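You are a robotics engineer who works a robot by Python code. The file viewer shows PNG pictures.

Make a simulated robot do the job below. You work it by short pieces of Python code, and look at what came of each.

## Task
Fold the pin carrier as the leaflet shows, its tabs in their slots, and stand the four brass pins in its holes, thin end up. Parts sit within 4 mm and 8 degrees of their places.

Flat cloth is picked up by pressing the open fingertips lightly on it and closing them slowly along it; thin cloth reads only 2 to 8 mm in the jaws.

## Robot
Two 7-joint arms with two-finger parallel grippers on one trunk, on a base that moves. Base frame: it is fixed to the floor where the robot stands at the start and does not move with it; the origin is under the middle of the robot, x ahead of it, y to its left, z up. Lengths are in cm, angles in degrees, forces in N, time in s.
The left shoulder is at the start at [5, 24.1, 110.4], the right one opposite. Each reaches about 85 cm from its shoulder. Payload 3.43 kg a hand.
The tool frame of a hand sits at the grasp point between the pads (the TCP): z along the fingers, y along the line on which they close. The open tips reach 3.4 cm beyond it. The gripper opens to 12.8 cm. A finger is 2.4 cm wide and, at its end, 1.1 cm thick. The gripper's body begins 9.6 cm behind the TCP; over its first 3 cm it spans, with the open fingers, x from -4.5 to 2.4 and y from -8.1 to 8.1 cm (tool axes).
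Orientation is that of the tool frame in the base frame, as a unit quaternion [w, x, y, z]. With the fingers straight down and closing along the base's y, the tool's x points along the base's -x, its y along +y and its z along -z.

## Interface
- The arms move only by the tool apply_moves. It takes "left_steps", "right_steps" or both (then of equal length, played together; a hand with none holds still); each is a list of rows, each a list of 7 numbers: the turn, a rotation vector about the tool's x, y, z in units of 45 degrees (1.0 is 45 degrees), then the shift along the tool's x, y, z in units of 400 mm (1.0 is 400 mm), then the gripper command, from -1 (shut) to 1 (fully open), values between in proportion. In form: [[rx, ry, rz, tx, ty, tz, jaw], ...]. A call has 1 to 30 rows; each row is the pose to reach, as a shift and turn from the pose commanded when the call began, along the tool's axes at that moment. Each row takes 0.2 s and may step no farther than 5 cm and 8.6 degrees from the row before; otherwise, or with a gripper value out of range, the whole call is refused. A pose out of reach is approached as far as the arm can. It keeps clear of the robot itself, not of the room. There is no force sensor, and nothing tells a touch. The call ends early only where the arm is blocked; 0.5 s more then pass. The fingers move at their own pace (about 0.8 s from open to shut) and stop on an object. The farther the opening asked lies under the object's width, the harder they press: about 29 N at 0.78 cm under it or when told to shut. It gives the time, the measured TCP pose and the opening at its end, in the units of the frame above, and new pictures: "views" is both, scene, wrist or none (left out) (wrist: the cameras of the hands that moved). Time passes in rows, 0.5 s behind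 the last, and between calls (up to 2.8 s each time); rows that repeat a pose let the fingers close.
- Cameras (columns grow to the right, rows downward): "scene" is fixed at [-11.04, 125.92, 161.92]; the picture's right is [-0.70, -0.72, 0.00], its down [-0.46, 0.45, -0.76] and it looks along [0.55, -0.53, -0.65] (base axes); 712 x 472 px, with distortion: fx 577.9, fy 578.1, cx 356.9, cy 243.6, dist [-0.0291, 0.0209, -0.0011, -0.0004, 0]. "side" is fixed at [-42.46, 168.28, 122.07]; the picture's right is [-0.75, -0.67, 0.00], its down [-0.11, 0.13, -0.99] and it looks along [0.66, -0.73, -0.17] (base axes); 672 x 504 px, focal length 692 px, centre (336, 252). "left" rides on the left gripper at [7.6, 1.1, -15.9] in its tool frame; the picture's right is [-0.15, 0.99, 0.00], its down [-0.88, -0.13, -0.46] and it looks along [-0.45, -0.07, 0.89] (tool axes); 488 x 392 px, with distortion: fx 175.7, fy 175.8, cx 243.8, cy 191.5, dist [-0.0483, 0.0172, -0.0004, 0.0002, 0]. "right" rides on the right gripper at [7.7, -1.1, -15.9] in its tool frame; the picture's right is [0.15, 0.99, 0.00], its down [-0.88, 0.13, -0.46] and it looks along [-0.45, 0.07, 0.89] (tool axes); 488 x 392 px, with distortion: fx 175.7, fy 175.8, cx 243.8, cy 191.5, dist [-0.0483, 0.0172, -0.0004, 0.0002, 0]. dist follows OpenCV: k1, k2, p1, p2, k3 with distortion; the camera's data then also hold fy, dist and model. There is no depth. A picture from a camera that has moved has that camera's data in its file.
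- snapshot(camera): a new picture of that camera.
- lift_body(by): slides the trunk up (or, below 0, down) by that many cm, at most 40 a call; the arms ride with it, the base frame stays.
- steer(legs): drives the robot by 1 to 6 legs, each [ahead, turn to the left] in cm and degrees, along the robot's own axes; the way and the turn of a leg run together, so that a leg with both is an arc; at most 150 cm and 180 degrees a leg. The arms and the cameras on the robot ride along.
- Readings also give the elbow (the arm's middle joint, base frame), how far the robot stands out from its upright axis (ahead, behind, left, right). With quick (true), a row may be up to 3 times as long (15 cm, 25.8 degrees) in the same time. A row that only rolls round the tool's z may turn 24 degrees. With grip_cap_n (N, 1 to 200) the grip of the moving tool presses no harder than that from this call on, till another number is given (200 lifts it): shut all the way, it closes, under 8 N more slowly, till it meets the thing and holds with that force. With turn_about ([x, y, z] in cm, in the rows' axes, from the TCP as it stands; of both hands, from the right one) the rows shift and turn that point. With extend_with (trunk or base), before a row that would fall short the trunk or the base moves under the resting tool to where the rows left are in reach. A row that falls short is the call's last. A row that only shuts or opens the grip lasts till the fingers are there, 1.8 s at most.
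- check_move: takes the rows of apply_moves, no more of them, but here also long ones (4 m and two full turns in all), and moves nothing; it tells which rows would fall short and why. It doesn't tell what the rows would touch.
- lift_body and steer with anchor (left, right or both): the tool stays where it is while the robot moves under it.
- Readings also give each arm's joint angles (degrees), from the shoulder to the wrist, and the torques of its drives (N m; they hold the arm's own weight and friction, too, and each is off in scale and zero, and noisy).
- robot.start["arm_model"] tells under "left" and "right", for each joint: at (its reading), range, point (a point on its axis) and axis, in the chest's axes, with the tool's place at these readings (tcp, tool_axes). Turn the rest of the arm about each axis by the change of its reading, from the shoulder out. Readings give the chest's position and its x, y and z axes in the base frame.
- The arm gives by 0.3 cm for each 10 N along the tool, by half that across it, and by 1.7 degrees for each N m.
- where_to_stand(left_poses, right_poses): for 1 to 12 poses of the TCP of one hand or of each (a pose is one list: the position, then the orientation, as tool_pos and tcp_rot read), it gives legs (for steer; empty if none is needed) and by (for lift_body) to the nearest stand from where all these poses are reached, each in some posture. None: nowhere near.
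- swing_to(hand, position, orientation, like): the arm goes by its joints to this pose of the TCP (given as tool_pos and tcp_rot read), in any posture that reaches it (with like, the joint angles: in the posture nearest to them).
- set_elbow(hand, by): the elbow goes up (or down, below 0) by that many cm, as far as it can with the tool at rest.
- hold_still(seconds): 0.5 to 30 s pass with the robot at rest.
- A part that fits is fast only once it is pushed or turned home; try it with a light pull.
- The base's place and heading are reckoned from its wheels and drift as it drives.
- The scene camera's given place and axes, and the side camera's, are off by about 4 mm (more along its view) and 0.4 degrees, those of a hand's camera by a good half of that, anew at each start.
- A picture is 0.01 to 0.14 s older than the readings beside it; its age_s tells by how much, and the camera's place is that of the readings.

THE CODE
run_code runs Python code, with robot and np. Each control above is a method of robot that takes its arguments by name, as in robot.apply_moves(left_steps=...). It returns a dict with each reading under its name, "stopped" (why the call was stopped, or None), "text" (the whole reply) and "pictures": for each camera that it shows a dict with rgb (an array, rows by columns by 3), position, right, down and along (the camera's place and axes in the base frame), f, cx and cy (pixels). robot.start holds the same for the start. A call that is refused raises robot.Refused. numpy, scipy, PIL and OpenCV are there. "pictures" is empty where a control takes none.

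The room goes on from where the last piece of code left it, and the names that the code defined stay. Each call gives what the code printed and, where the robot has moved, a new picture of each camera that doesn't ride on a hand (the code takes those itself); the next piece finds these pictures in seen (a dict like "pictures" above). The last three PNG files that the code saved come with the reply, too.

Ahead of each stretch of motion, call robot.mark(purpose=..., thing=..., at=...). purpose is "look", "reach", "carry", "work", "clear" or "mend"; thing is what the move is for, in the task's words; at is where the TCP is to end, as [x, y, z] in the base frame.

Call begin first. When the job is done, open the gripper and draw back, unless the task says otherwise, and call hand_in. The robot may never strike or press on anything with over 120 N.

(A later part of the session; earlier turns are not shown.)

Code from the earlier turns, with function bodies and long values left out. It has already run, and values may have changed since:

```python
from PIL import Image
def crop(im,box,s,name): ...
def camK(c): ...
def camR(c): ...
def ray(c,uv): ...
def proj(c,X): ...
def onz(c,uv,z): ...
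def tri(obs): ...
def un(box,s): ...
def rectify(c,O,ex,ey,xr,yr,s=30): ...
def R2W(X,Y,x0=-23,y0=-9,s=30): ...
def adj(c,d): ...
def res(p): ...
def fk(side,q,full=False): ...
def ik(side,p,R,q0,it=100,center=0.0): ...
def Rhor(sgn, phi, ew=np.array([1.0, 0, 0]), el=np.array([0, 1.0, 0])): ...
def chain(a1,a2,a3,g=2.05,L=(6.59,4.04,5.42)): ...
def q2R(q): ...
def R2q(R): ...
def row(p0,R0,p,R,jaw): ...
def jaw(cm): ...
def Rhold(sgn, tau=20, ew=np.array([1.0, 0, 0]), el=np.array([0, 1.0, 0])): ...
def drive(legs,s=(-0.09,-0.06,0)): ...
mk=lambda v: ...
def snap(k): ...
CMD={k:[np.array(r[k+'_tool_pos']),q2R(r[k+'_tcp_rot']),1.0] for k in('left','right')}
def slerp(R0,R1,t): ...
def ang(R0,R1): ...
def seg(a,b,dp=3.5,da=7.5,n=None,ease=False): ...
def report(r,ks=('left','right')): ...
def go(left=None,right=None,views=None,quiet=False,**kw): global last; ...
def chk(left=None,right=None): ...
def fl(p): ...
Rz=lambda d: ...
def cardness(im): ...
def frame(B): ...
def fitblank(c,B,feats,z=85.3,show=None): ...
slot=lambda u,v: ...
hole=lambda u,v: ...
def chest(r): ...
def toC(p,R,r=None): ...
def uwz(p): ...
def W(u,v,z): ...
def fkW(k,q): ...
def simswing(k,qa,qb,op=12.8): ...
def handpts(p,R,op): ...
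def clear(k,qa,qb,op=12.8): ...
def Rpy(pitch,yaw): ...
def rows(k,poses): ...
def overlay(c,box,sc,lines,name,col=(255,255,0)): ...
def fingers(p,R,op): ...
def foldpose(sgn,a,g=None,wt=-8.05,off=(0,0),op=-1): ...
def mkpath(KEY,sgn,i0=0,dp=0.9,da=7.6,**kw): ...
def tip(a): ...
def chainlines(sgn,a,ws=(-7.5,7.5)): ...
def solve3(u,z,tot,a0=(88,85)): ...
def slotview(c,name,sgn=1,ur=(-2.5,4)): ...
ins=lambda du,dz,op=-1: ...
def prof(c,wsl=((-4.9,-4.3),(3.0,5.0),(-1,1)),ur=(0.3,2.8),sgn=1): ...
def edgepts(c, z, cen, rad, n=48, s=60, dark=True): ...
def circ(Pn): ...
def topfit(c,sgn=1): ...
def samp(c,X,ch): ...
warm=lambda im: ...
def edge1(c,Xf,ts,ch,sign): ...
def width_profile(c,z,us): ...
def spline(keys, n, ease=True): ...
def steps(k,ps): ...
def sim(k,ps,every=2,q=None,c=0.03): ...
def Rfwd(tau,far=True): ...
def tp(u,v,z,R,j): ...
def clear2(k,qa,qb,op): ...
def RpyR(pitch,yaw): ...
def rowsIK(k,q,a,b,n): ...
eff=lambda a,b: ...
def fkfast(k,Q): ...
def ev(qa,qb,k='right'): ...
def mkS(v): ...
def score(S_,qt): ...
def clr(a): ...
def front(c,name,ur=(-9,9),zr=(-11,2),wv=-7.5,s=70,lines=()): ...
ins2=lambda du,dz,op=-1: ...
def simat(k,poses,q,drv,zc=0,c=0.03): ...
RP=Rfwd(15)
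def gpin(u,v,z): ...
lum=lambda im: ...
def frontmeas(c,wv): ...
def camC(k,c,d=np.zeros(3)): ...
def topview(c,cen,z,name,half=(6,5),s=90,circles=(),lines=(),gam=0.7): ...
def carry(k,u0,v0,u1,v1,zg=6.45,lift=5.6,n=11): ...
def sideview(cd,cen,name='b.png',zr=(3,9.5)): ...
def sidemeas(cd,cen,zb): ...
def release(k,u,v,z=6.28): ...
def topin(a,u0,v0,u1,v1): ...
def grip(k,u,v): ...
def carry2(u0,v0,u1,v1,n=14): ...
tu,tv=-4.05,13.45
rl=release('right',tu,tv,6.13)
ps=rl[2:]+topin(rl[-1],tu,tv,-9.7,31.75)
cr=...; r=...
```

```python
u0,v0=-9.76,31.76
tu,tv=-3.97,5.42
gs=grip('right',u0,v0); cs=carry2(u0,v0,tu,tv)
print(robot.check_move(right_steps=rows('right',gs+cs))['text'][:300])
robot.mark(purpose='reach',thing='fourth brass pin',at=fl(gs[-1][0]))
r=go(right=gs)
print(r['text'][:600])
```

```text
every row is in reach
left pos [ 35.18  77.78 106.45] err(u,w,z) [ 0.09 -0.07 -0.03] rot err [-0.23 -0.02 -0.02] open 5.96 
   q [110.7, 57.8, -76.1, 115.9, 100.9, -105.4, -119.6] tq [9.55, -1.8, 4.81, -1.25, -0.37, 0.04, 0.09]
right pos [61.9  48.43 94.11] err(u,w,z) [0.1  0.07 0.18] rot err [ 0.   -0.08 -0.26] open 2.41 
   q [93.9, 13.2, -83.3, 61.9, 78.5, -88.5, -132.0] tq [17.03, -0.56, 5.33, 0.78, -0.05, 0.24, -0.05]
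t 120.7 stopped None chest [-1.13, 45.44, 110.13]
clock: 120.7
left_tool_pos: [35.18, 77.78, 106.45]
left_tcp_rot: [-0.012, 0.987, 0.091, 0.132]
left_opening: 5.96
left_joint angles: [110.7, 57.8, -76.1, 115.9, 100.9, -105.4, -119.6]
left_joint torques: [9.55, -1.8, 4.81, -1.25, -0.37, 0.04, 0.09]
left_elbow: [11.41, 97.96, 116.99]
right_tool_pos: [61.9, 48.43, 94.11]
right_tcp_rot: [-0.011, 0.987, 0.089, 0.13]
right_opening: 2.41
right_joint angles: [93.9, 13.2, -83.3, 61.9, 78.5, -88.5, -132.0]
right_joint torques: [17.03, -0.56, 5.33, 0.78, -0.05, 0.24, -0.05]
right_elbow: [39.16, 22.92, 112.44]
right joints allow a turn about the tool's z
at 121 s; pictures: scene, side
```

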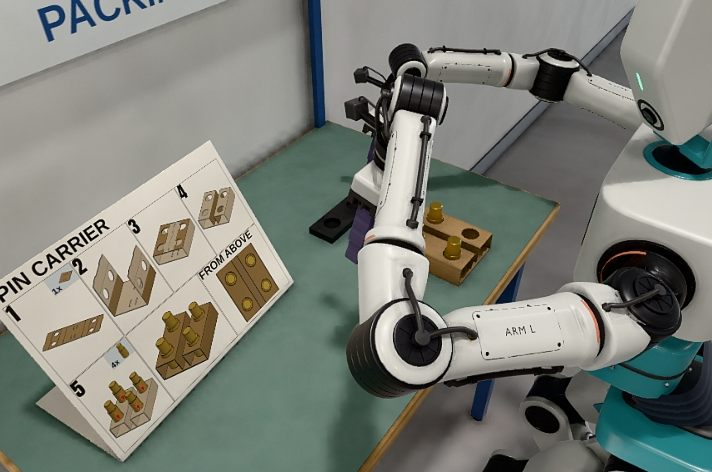

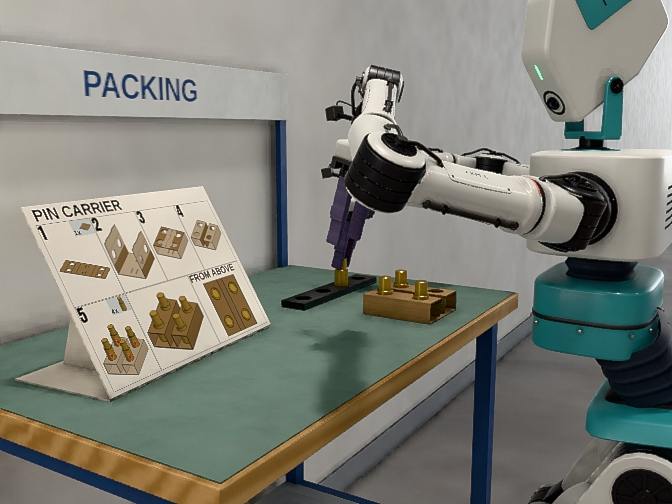

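```python
robot.mark(purpose='carry',thing='fourth brass pin',at=fl(gpin(tu,tv,6.2)))
r=go(right=cs,views='wrist')
cr=r['pictures']['right']
c_=camC('right',cr,np.array([0,0,-0.15]))
topview(c_,(-4,7.5),4.0,'a.png',half=(6,7),s=75,circles=[(tu-.11,tv+.32,4.0,1.7),(tu-.11,tv+.32,13.05,1.25),(-4.05-.11,13.45+.32,7.5,1.25)])
Image.fromarray(cr['rgb']).resize((976,784),Image.LANCZOS).save('c.png')
sideview(snap('side'),(-3.92,5.5))
```

```text
left pos [ 35.2   77.84 106.5 ] err(u,w,z) [ 0.14 -0.03  0.02] rot err [-0.23 -0.02 -0.02] open 5.96 
   q [110.6, 58.0, -76.1, 116.0, 100.9, -105.3, -119.7] tq [9.48, -2.09, 4.83, -1.58, -0.41, 0.04, 0.08]
right pos [35.01 49.18 99.59] err(u,w,z) [-0.03  0.11  0.11] rot err [ 0.11 -0.07 -0.25] open 2.43 
   q [107.1, 19.1, -81.8, 117.2, 95.9, -97.0, -81.7] tq [12.4, 0.83, 7.01, -2.03, -0.47, -0.19, -0.11]
t 124.2 stopped None chest [-1.17, 45.54, 110.15]
at 124 s; pictures: scene, side, a.png, c.png, b.png
```

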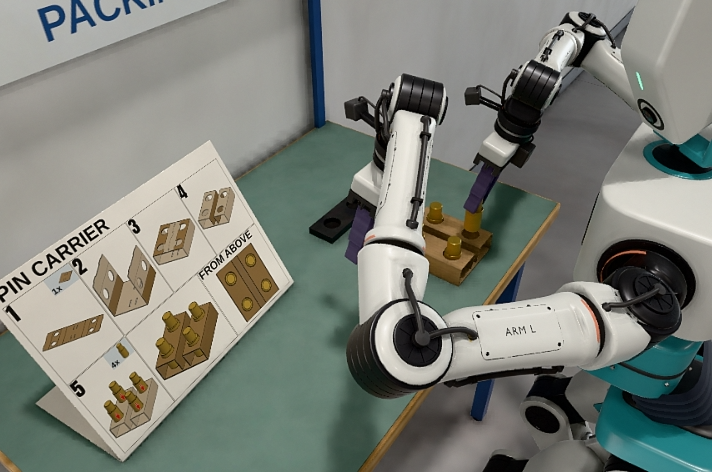

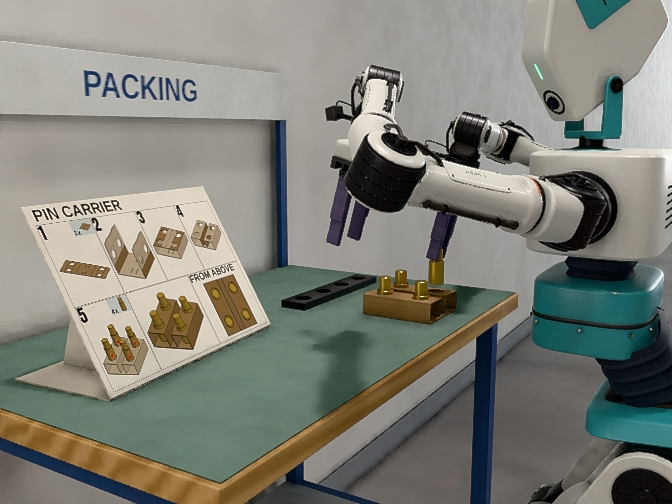

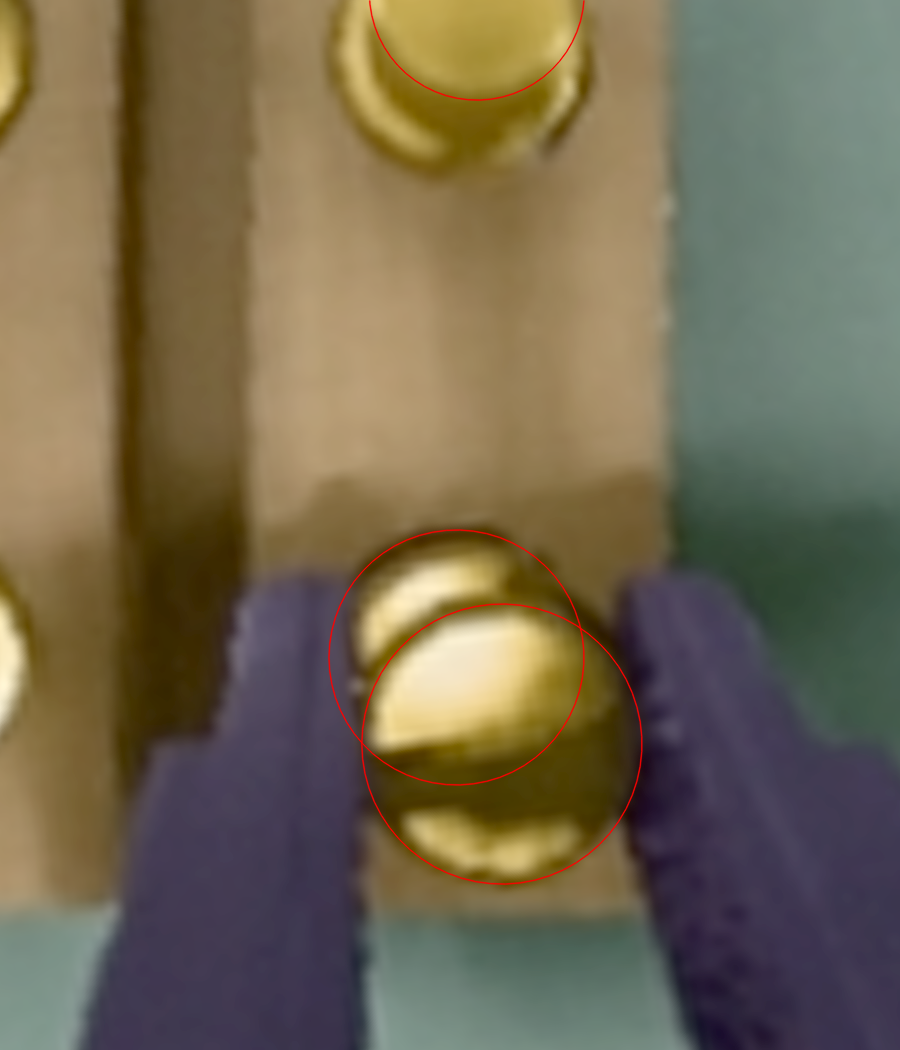

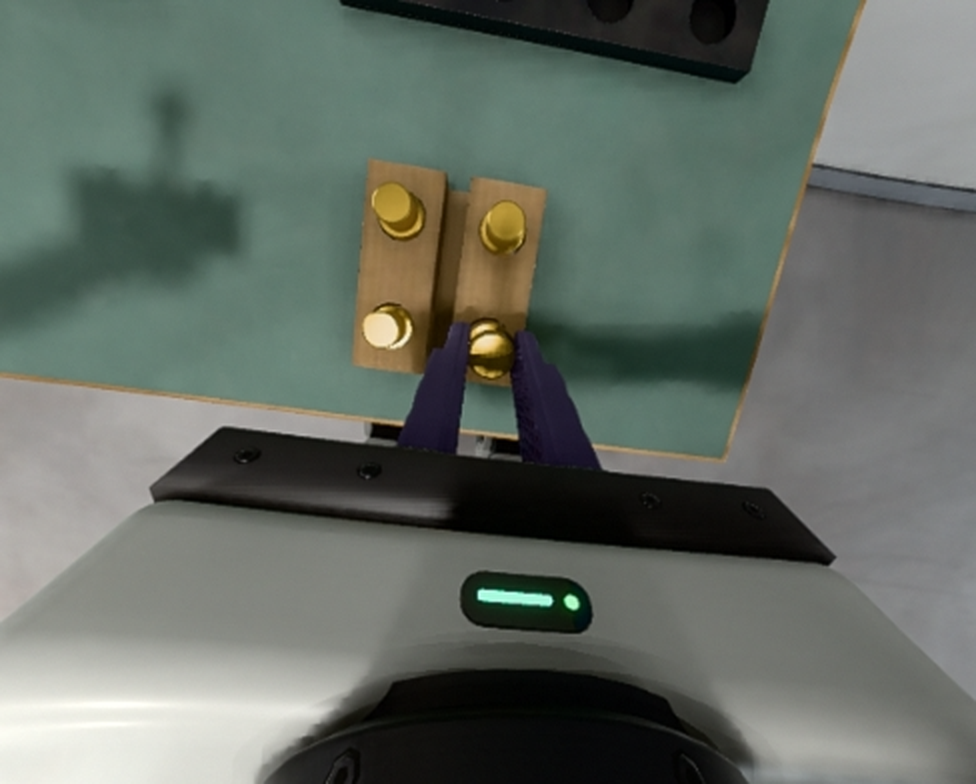

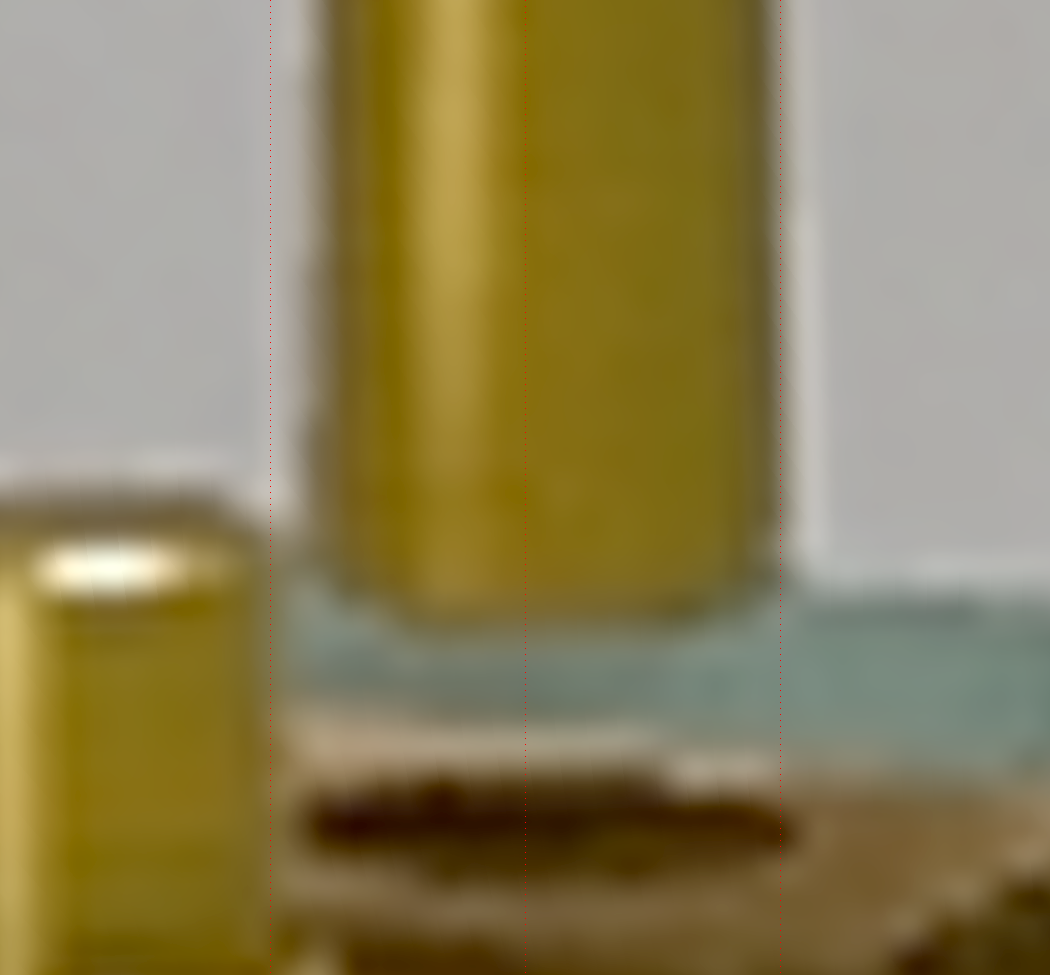

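```python
r=go(right=[[gpin(tu,tv,z),RP,-1] for z in (11.3,10.7,10.2,9.8,9.5)],views='wrist')
cr=r['pictures']['right']
c_=camC('right',cr,np.array([0,0,-0.15]))
topview(c_,(-4,7.5),4.0,'a.png',half=(6,7),s=75,circles=[(tu-.11,tv+.32,4.0,1.7),(tu-.11,tv+.32,10.55,1.25),(-4.05-.11,13.45+.32,7.5,1.25)])
sideview(snap('side'),(-3.92,5.5))
```

```text
left pos [ 35.2   77.83 106.51] err(u,w,z) [ 0.13 -0.04  0.03] rot err [-0.23 -0.02 -0.02] open 5.96 
   q [110.6, 58.0, -76.1, 116.0, 100.9, -105.4, -119.7] tq [9.48, -2.46, 4.89, -1.45, -0.35, 0.01, 0.09]
right pos [34.95 49.17 97.09] err(u,w,z) [-0.02  0.05  0.11] rot err [ 0.13 -0.07 -0.26] open 2.43 
   q [105.2, 19.3, -84.6, 119.1, 92.9, -94.7, -80.4] tq [12.9, 0.72, 6.26, -2.0, -0.58, -0.13, -0.01]
t 125.5 stopped None chest [-1.17, 45.53, 110.12]
at 126 s; pictures: scene, side, a.png, b.png
```

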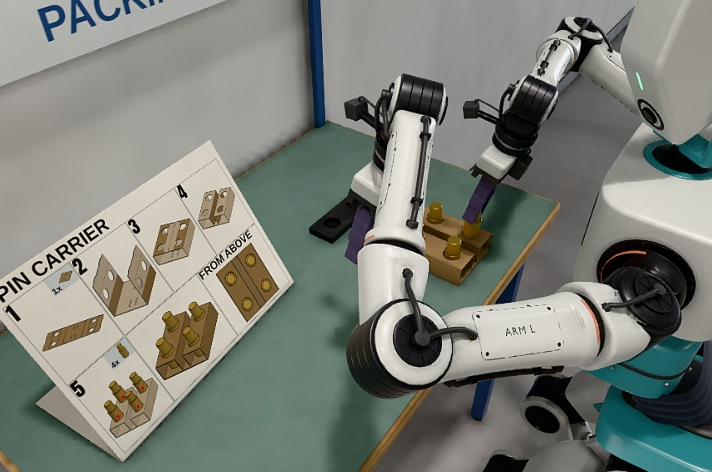

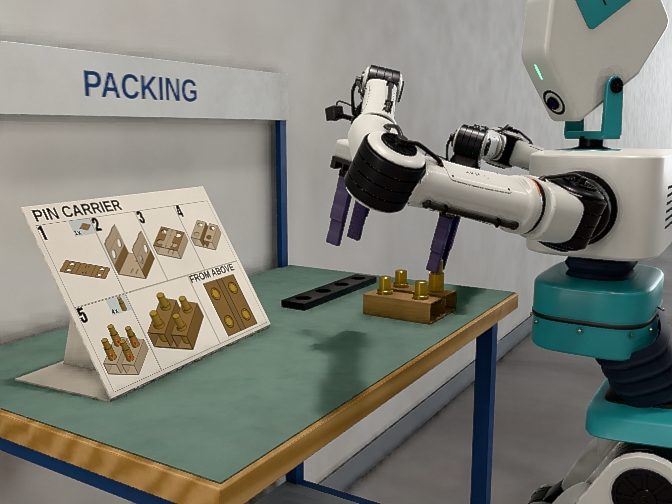

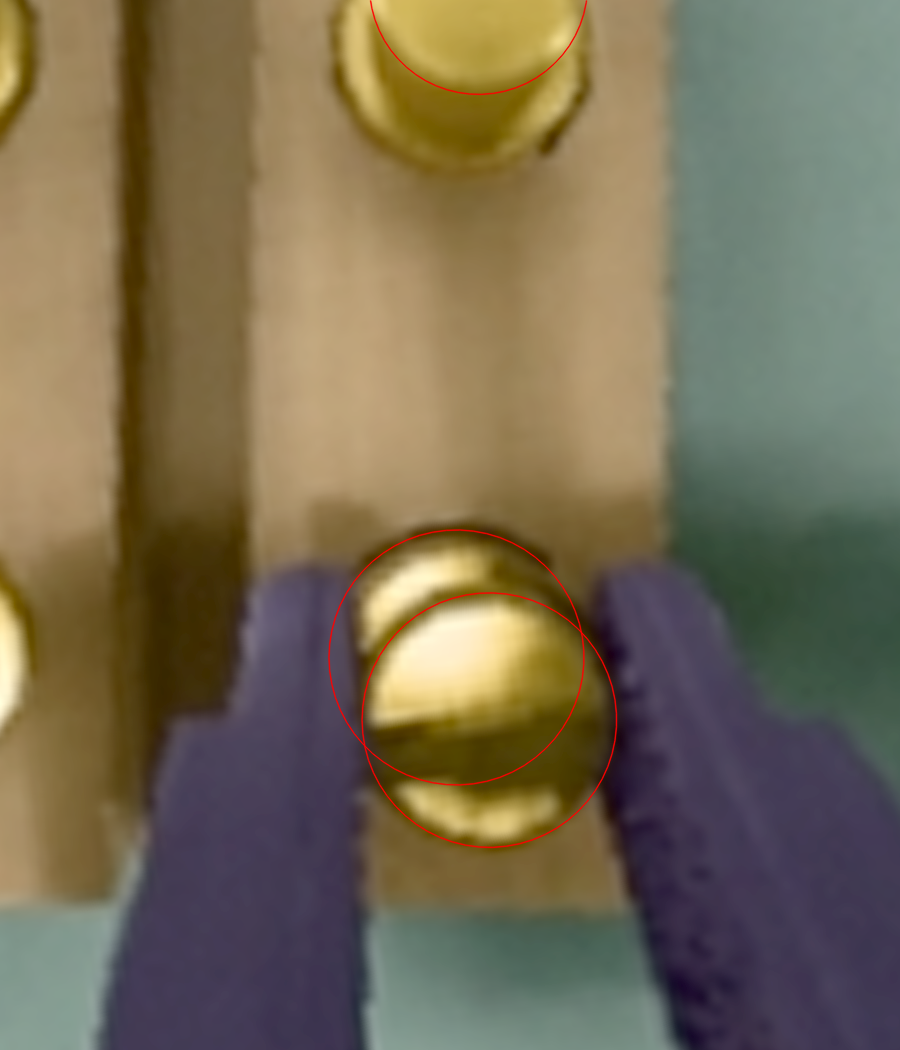

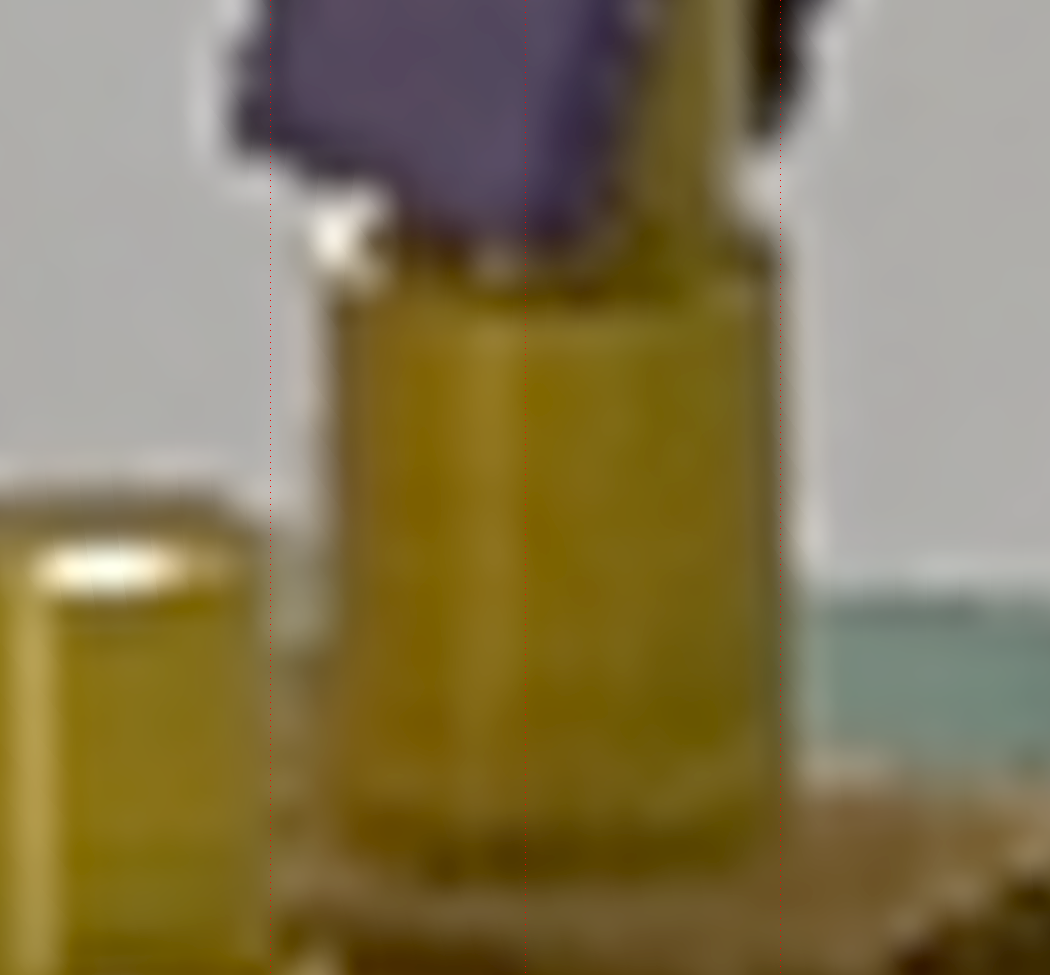

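```python
zf=6.22
r=go(right=[[gpin(tu,tv,z),RP,-1] for z in (8.7,7.7,6.9,6.47,zf)])
sideview(snap('side'),(-3.92,5.5),'a.png')
rl=release('right',tu,tv,zf)
back=spline([rl[-1],[gpin(tu,tv,10.0),RP,jaw(4.3)],[gpin(tu-2,tv+0.5,13.5),RP,jaw(5)],[gpin(-11,8,17.5),RP,jaw(6)],[gpin(-19,10,19),RP,jaw(6)]],11)
print(robot.check_move(right_steps=rows('right',rl+back))['text'][:300])
if not r['stopped']:
    robot.mark(purpose='clear',thing='fourth brass pin',at=fl(back[-1][0]))
    r=go(right=rl+back,views='wrist')
    cr=r['pictures']['right']
    Image.fromarray(cr['rgb']).resize((976,784),Image.LANCZOS).save('c.png')
    sd=snap('side')
    Image.fromarray(sd['rgb'][250:340,350:470]).resize((1200,900),Image.LANCZOS).save('b.png')
```

```text
left pos [ 35.18  77.83 106.52] err(u,w,z) [ 0.14 -0.06  0.04] rot err [-0.23 -0.02 -0.02] open 5.96 
   q [110.6, 58.0, -76.1, 116.0, 100.9, -105.4, -119.7] tq [9.36, -1.58, 5.22, -1.99, -0.36, 0.02, 0.1]
right pos [34.96 49.25 93.86] err(u,w,z) [0.05 0.07 0.16] rot err [ 0.13 -0.07 -0.26] open 2.43 
   q [102.0, 19.3, -87.8, 120.5, 88.3, -92.5, -79.1] tq [12.17, 0.62, 5.84, -1.09, -0.61, 0.02, -0.07]
t 126.7 stopped None chest [-1.19, 45.53, 110.13]
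every row is in reach
left pos [ 35.19  77.81 106.52] err(u,w,z) [ 0.12 -0.05  0.04] rot err [-0.23 -0.02 -0.02] open 5.96 
   q [110.7, 57.9, -76.0, 115.8, 101.0, -105.5, -119.7] tq [9.97, -2.58, 4.91, -1.62, -0.34, 0.02, 0.1]
right pos [ 42.33  35.34 106.48] err(u,w,z) [ 0.06  0.19 -0.  ] rot err [ 0.11  0.01 -0.01] open 6.02 
   q [113.8, 45.6, -79.4, 115.1, 103.3, -102.2, -109.0] tq [11.37, -2.42, 4.74, -2.09, -0.27, -0.07, -0.05]
t 130.4 stopped None chest [-1.12, 45.63, 110.14]
at 130 s; pictures: scene, side, a.png, c.png, b.png
```

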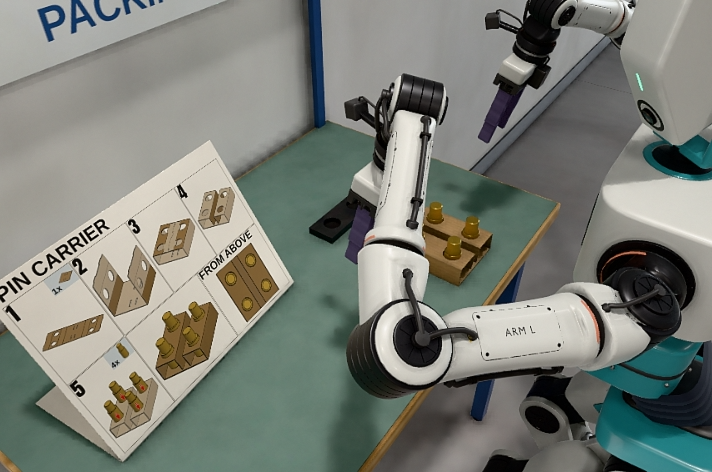

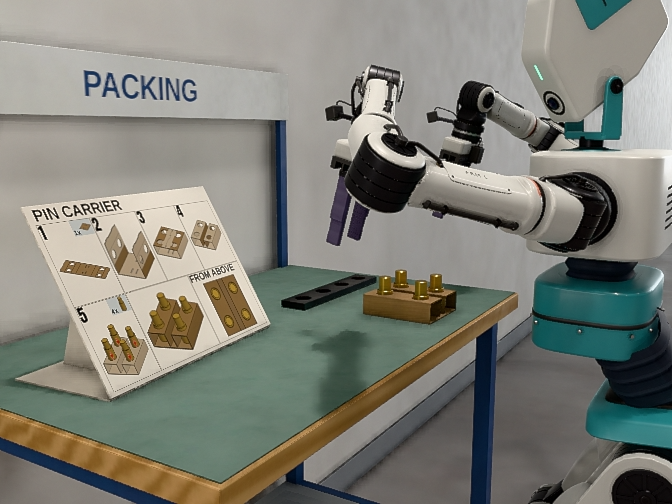

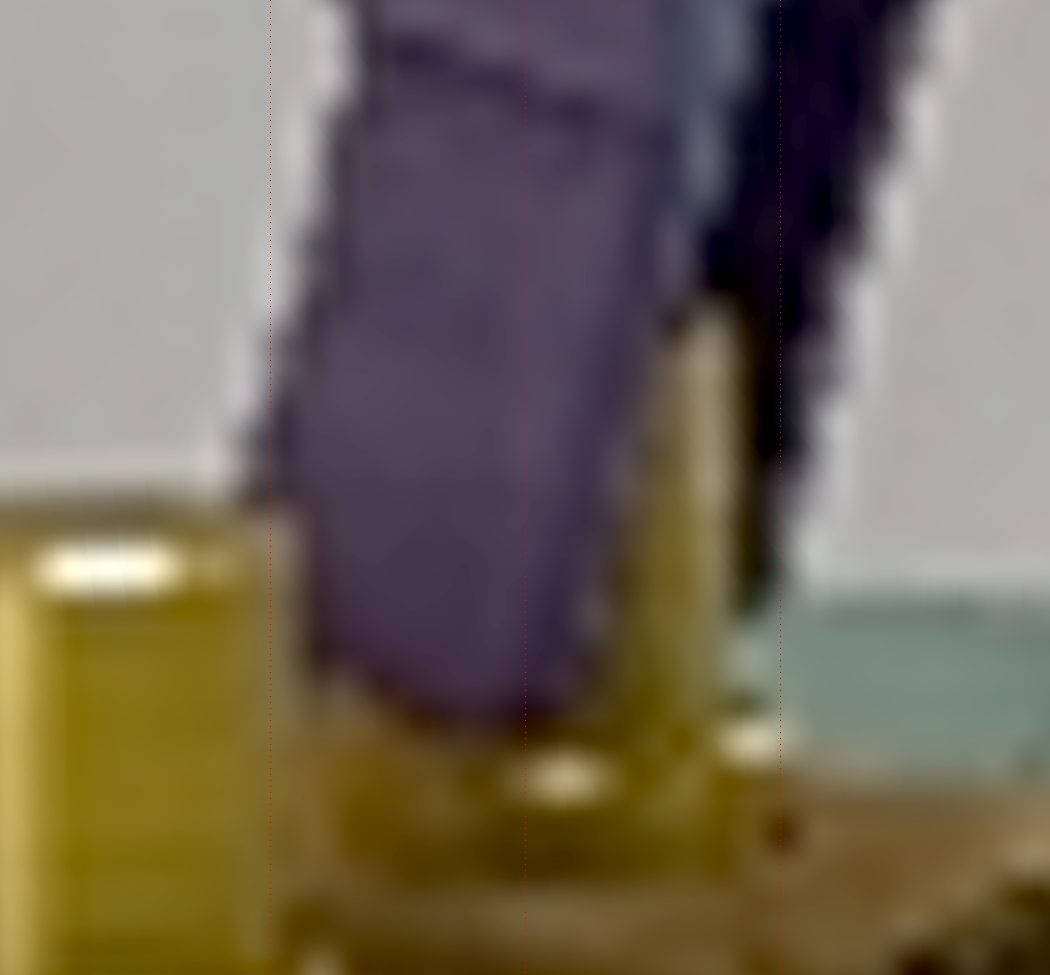

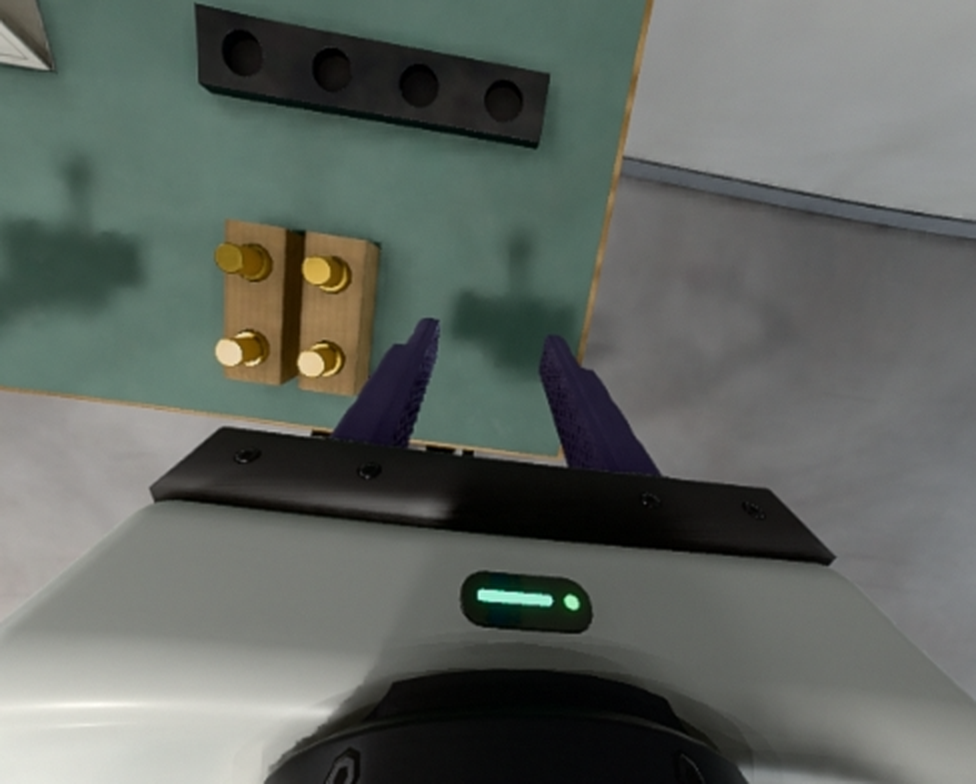

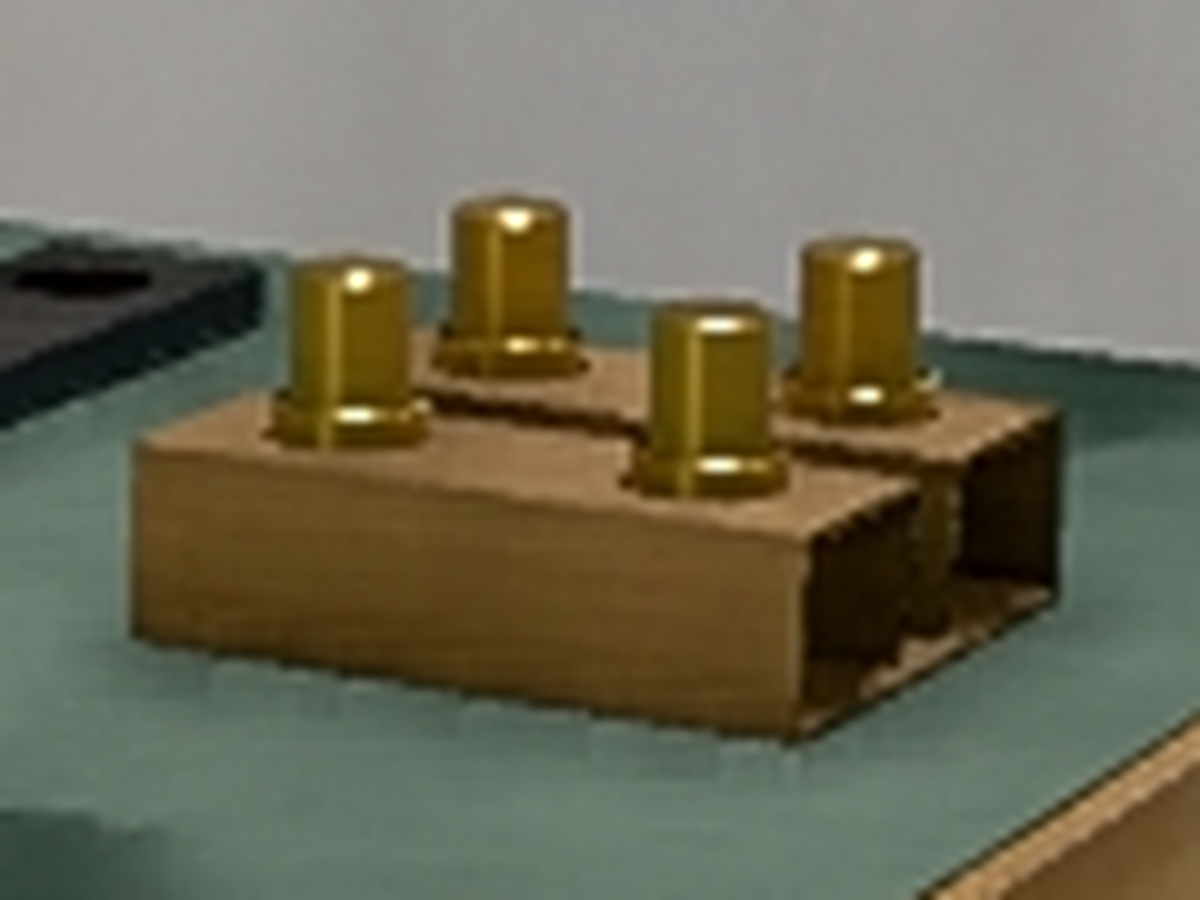

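```python
cl=snap('left'); cr=snap('right'); sd=snap('side'); sc=snap('scene')
cL=camC('left',cl); cR=camC('right',cr,np.array([0,0,-0.15]))
A=topview(cL,(-0.5,9.7),4.0,None,half=(9,9.5),s=36)
B=topview(cR,(-0.5,9.7),4.0,None,half=(9,9.5),s=36)
Image.fromarray(np.hstack([A,B])).save('a.png')
ims=[]
for cen in ((2.9,13.9),(3.0,5.8),(-4.05,13.5),(-3.95,5.45)):
    sideview(sd,cen,'t.png',zr=(2.5,9)); ims.append(np.array(Image.open('t.png').resize((525,487))))
im=np.vstack([np.hstack(ims[:2]),np.hstack(ims[2:])])
for y0 in (0,487):
    for z in (4.5,7.5): im[y0+int((9-z)*75),::5]=(255,0,0)
Image.fromarray(im).save('b.png')
Image.fromarray(sc['rgb'][140:472,0:300]).resize((1050,1162),Image.LANCZOS).save('c.png')
import os; os.remove('t.png')
```

```text
at 130 s; pictures: a.png, b.png, c.png
```

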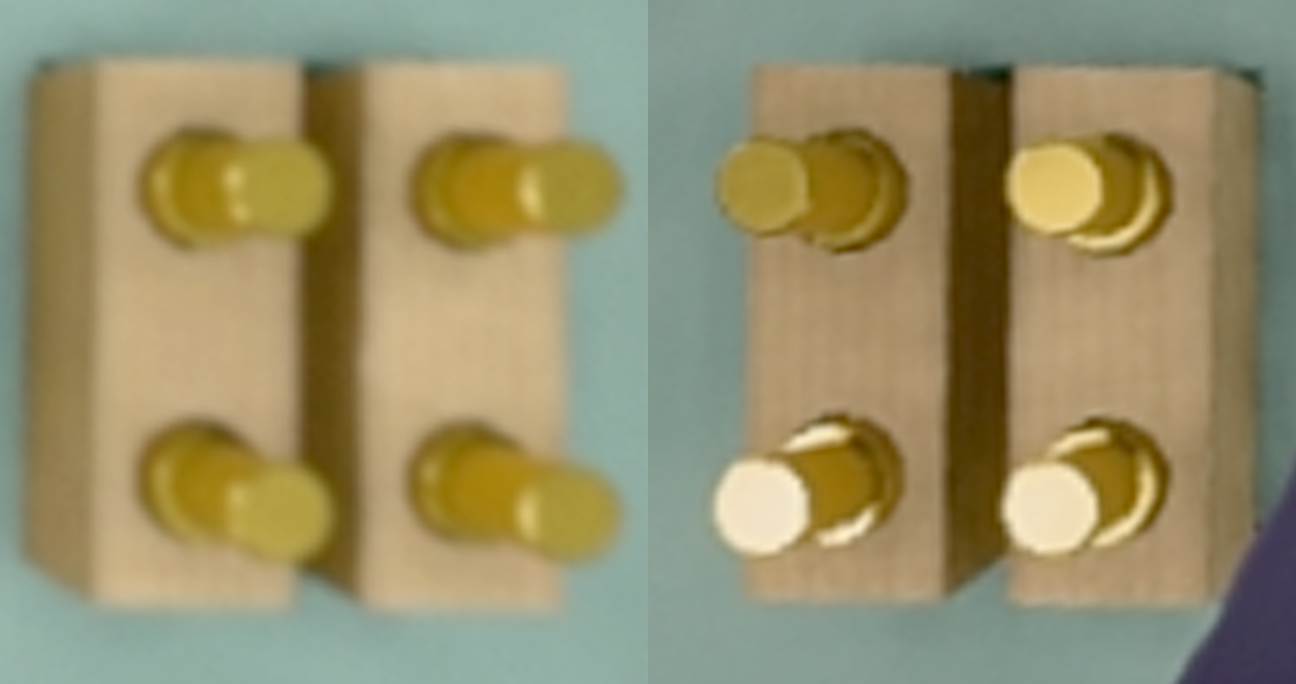

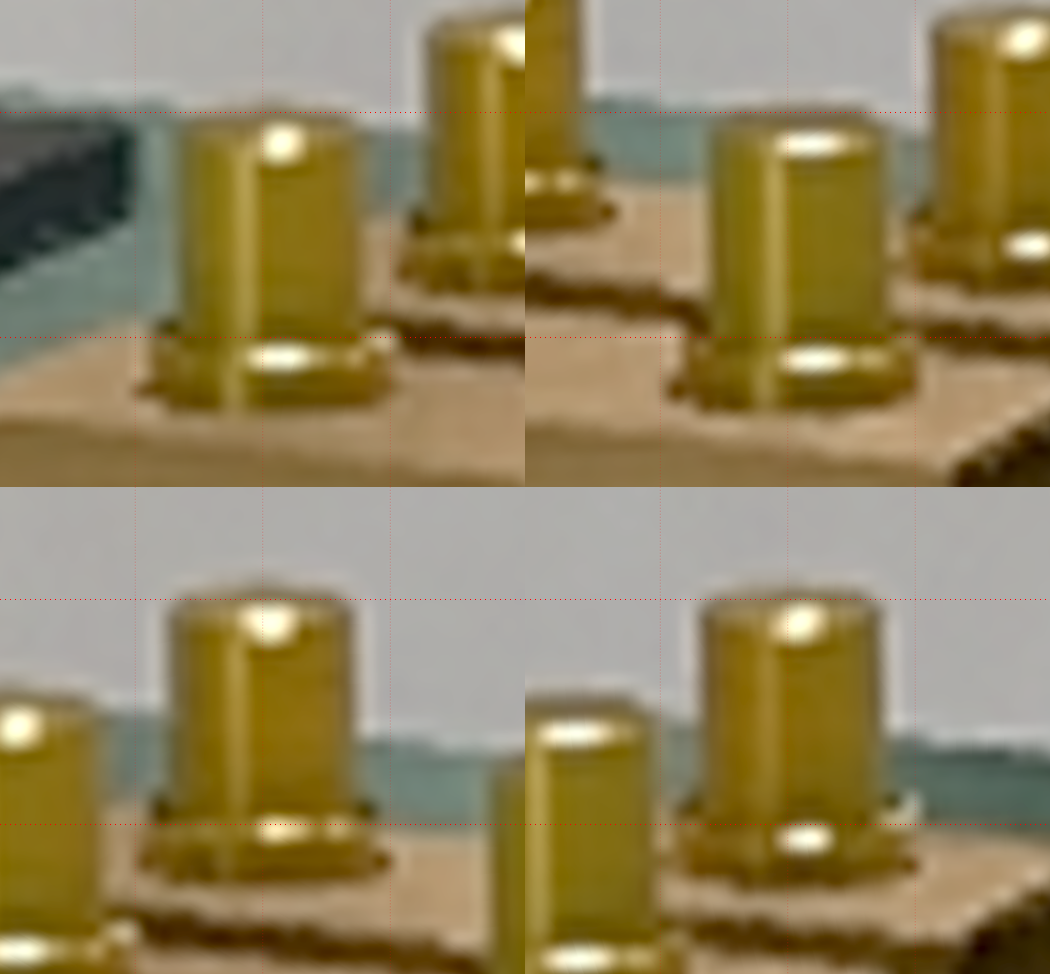

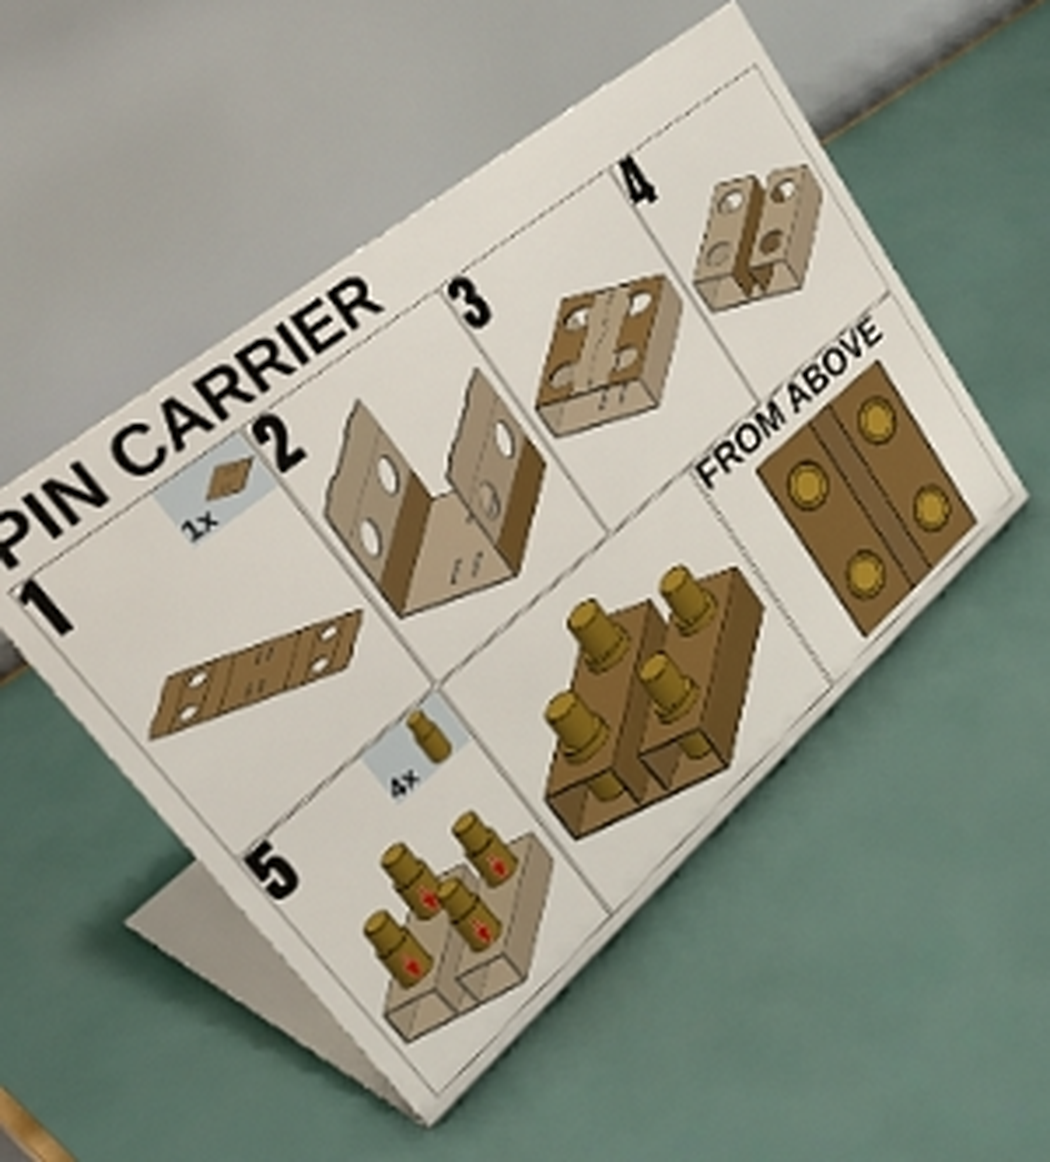

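Request:
hand_in()

```text
Handed in.
```

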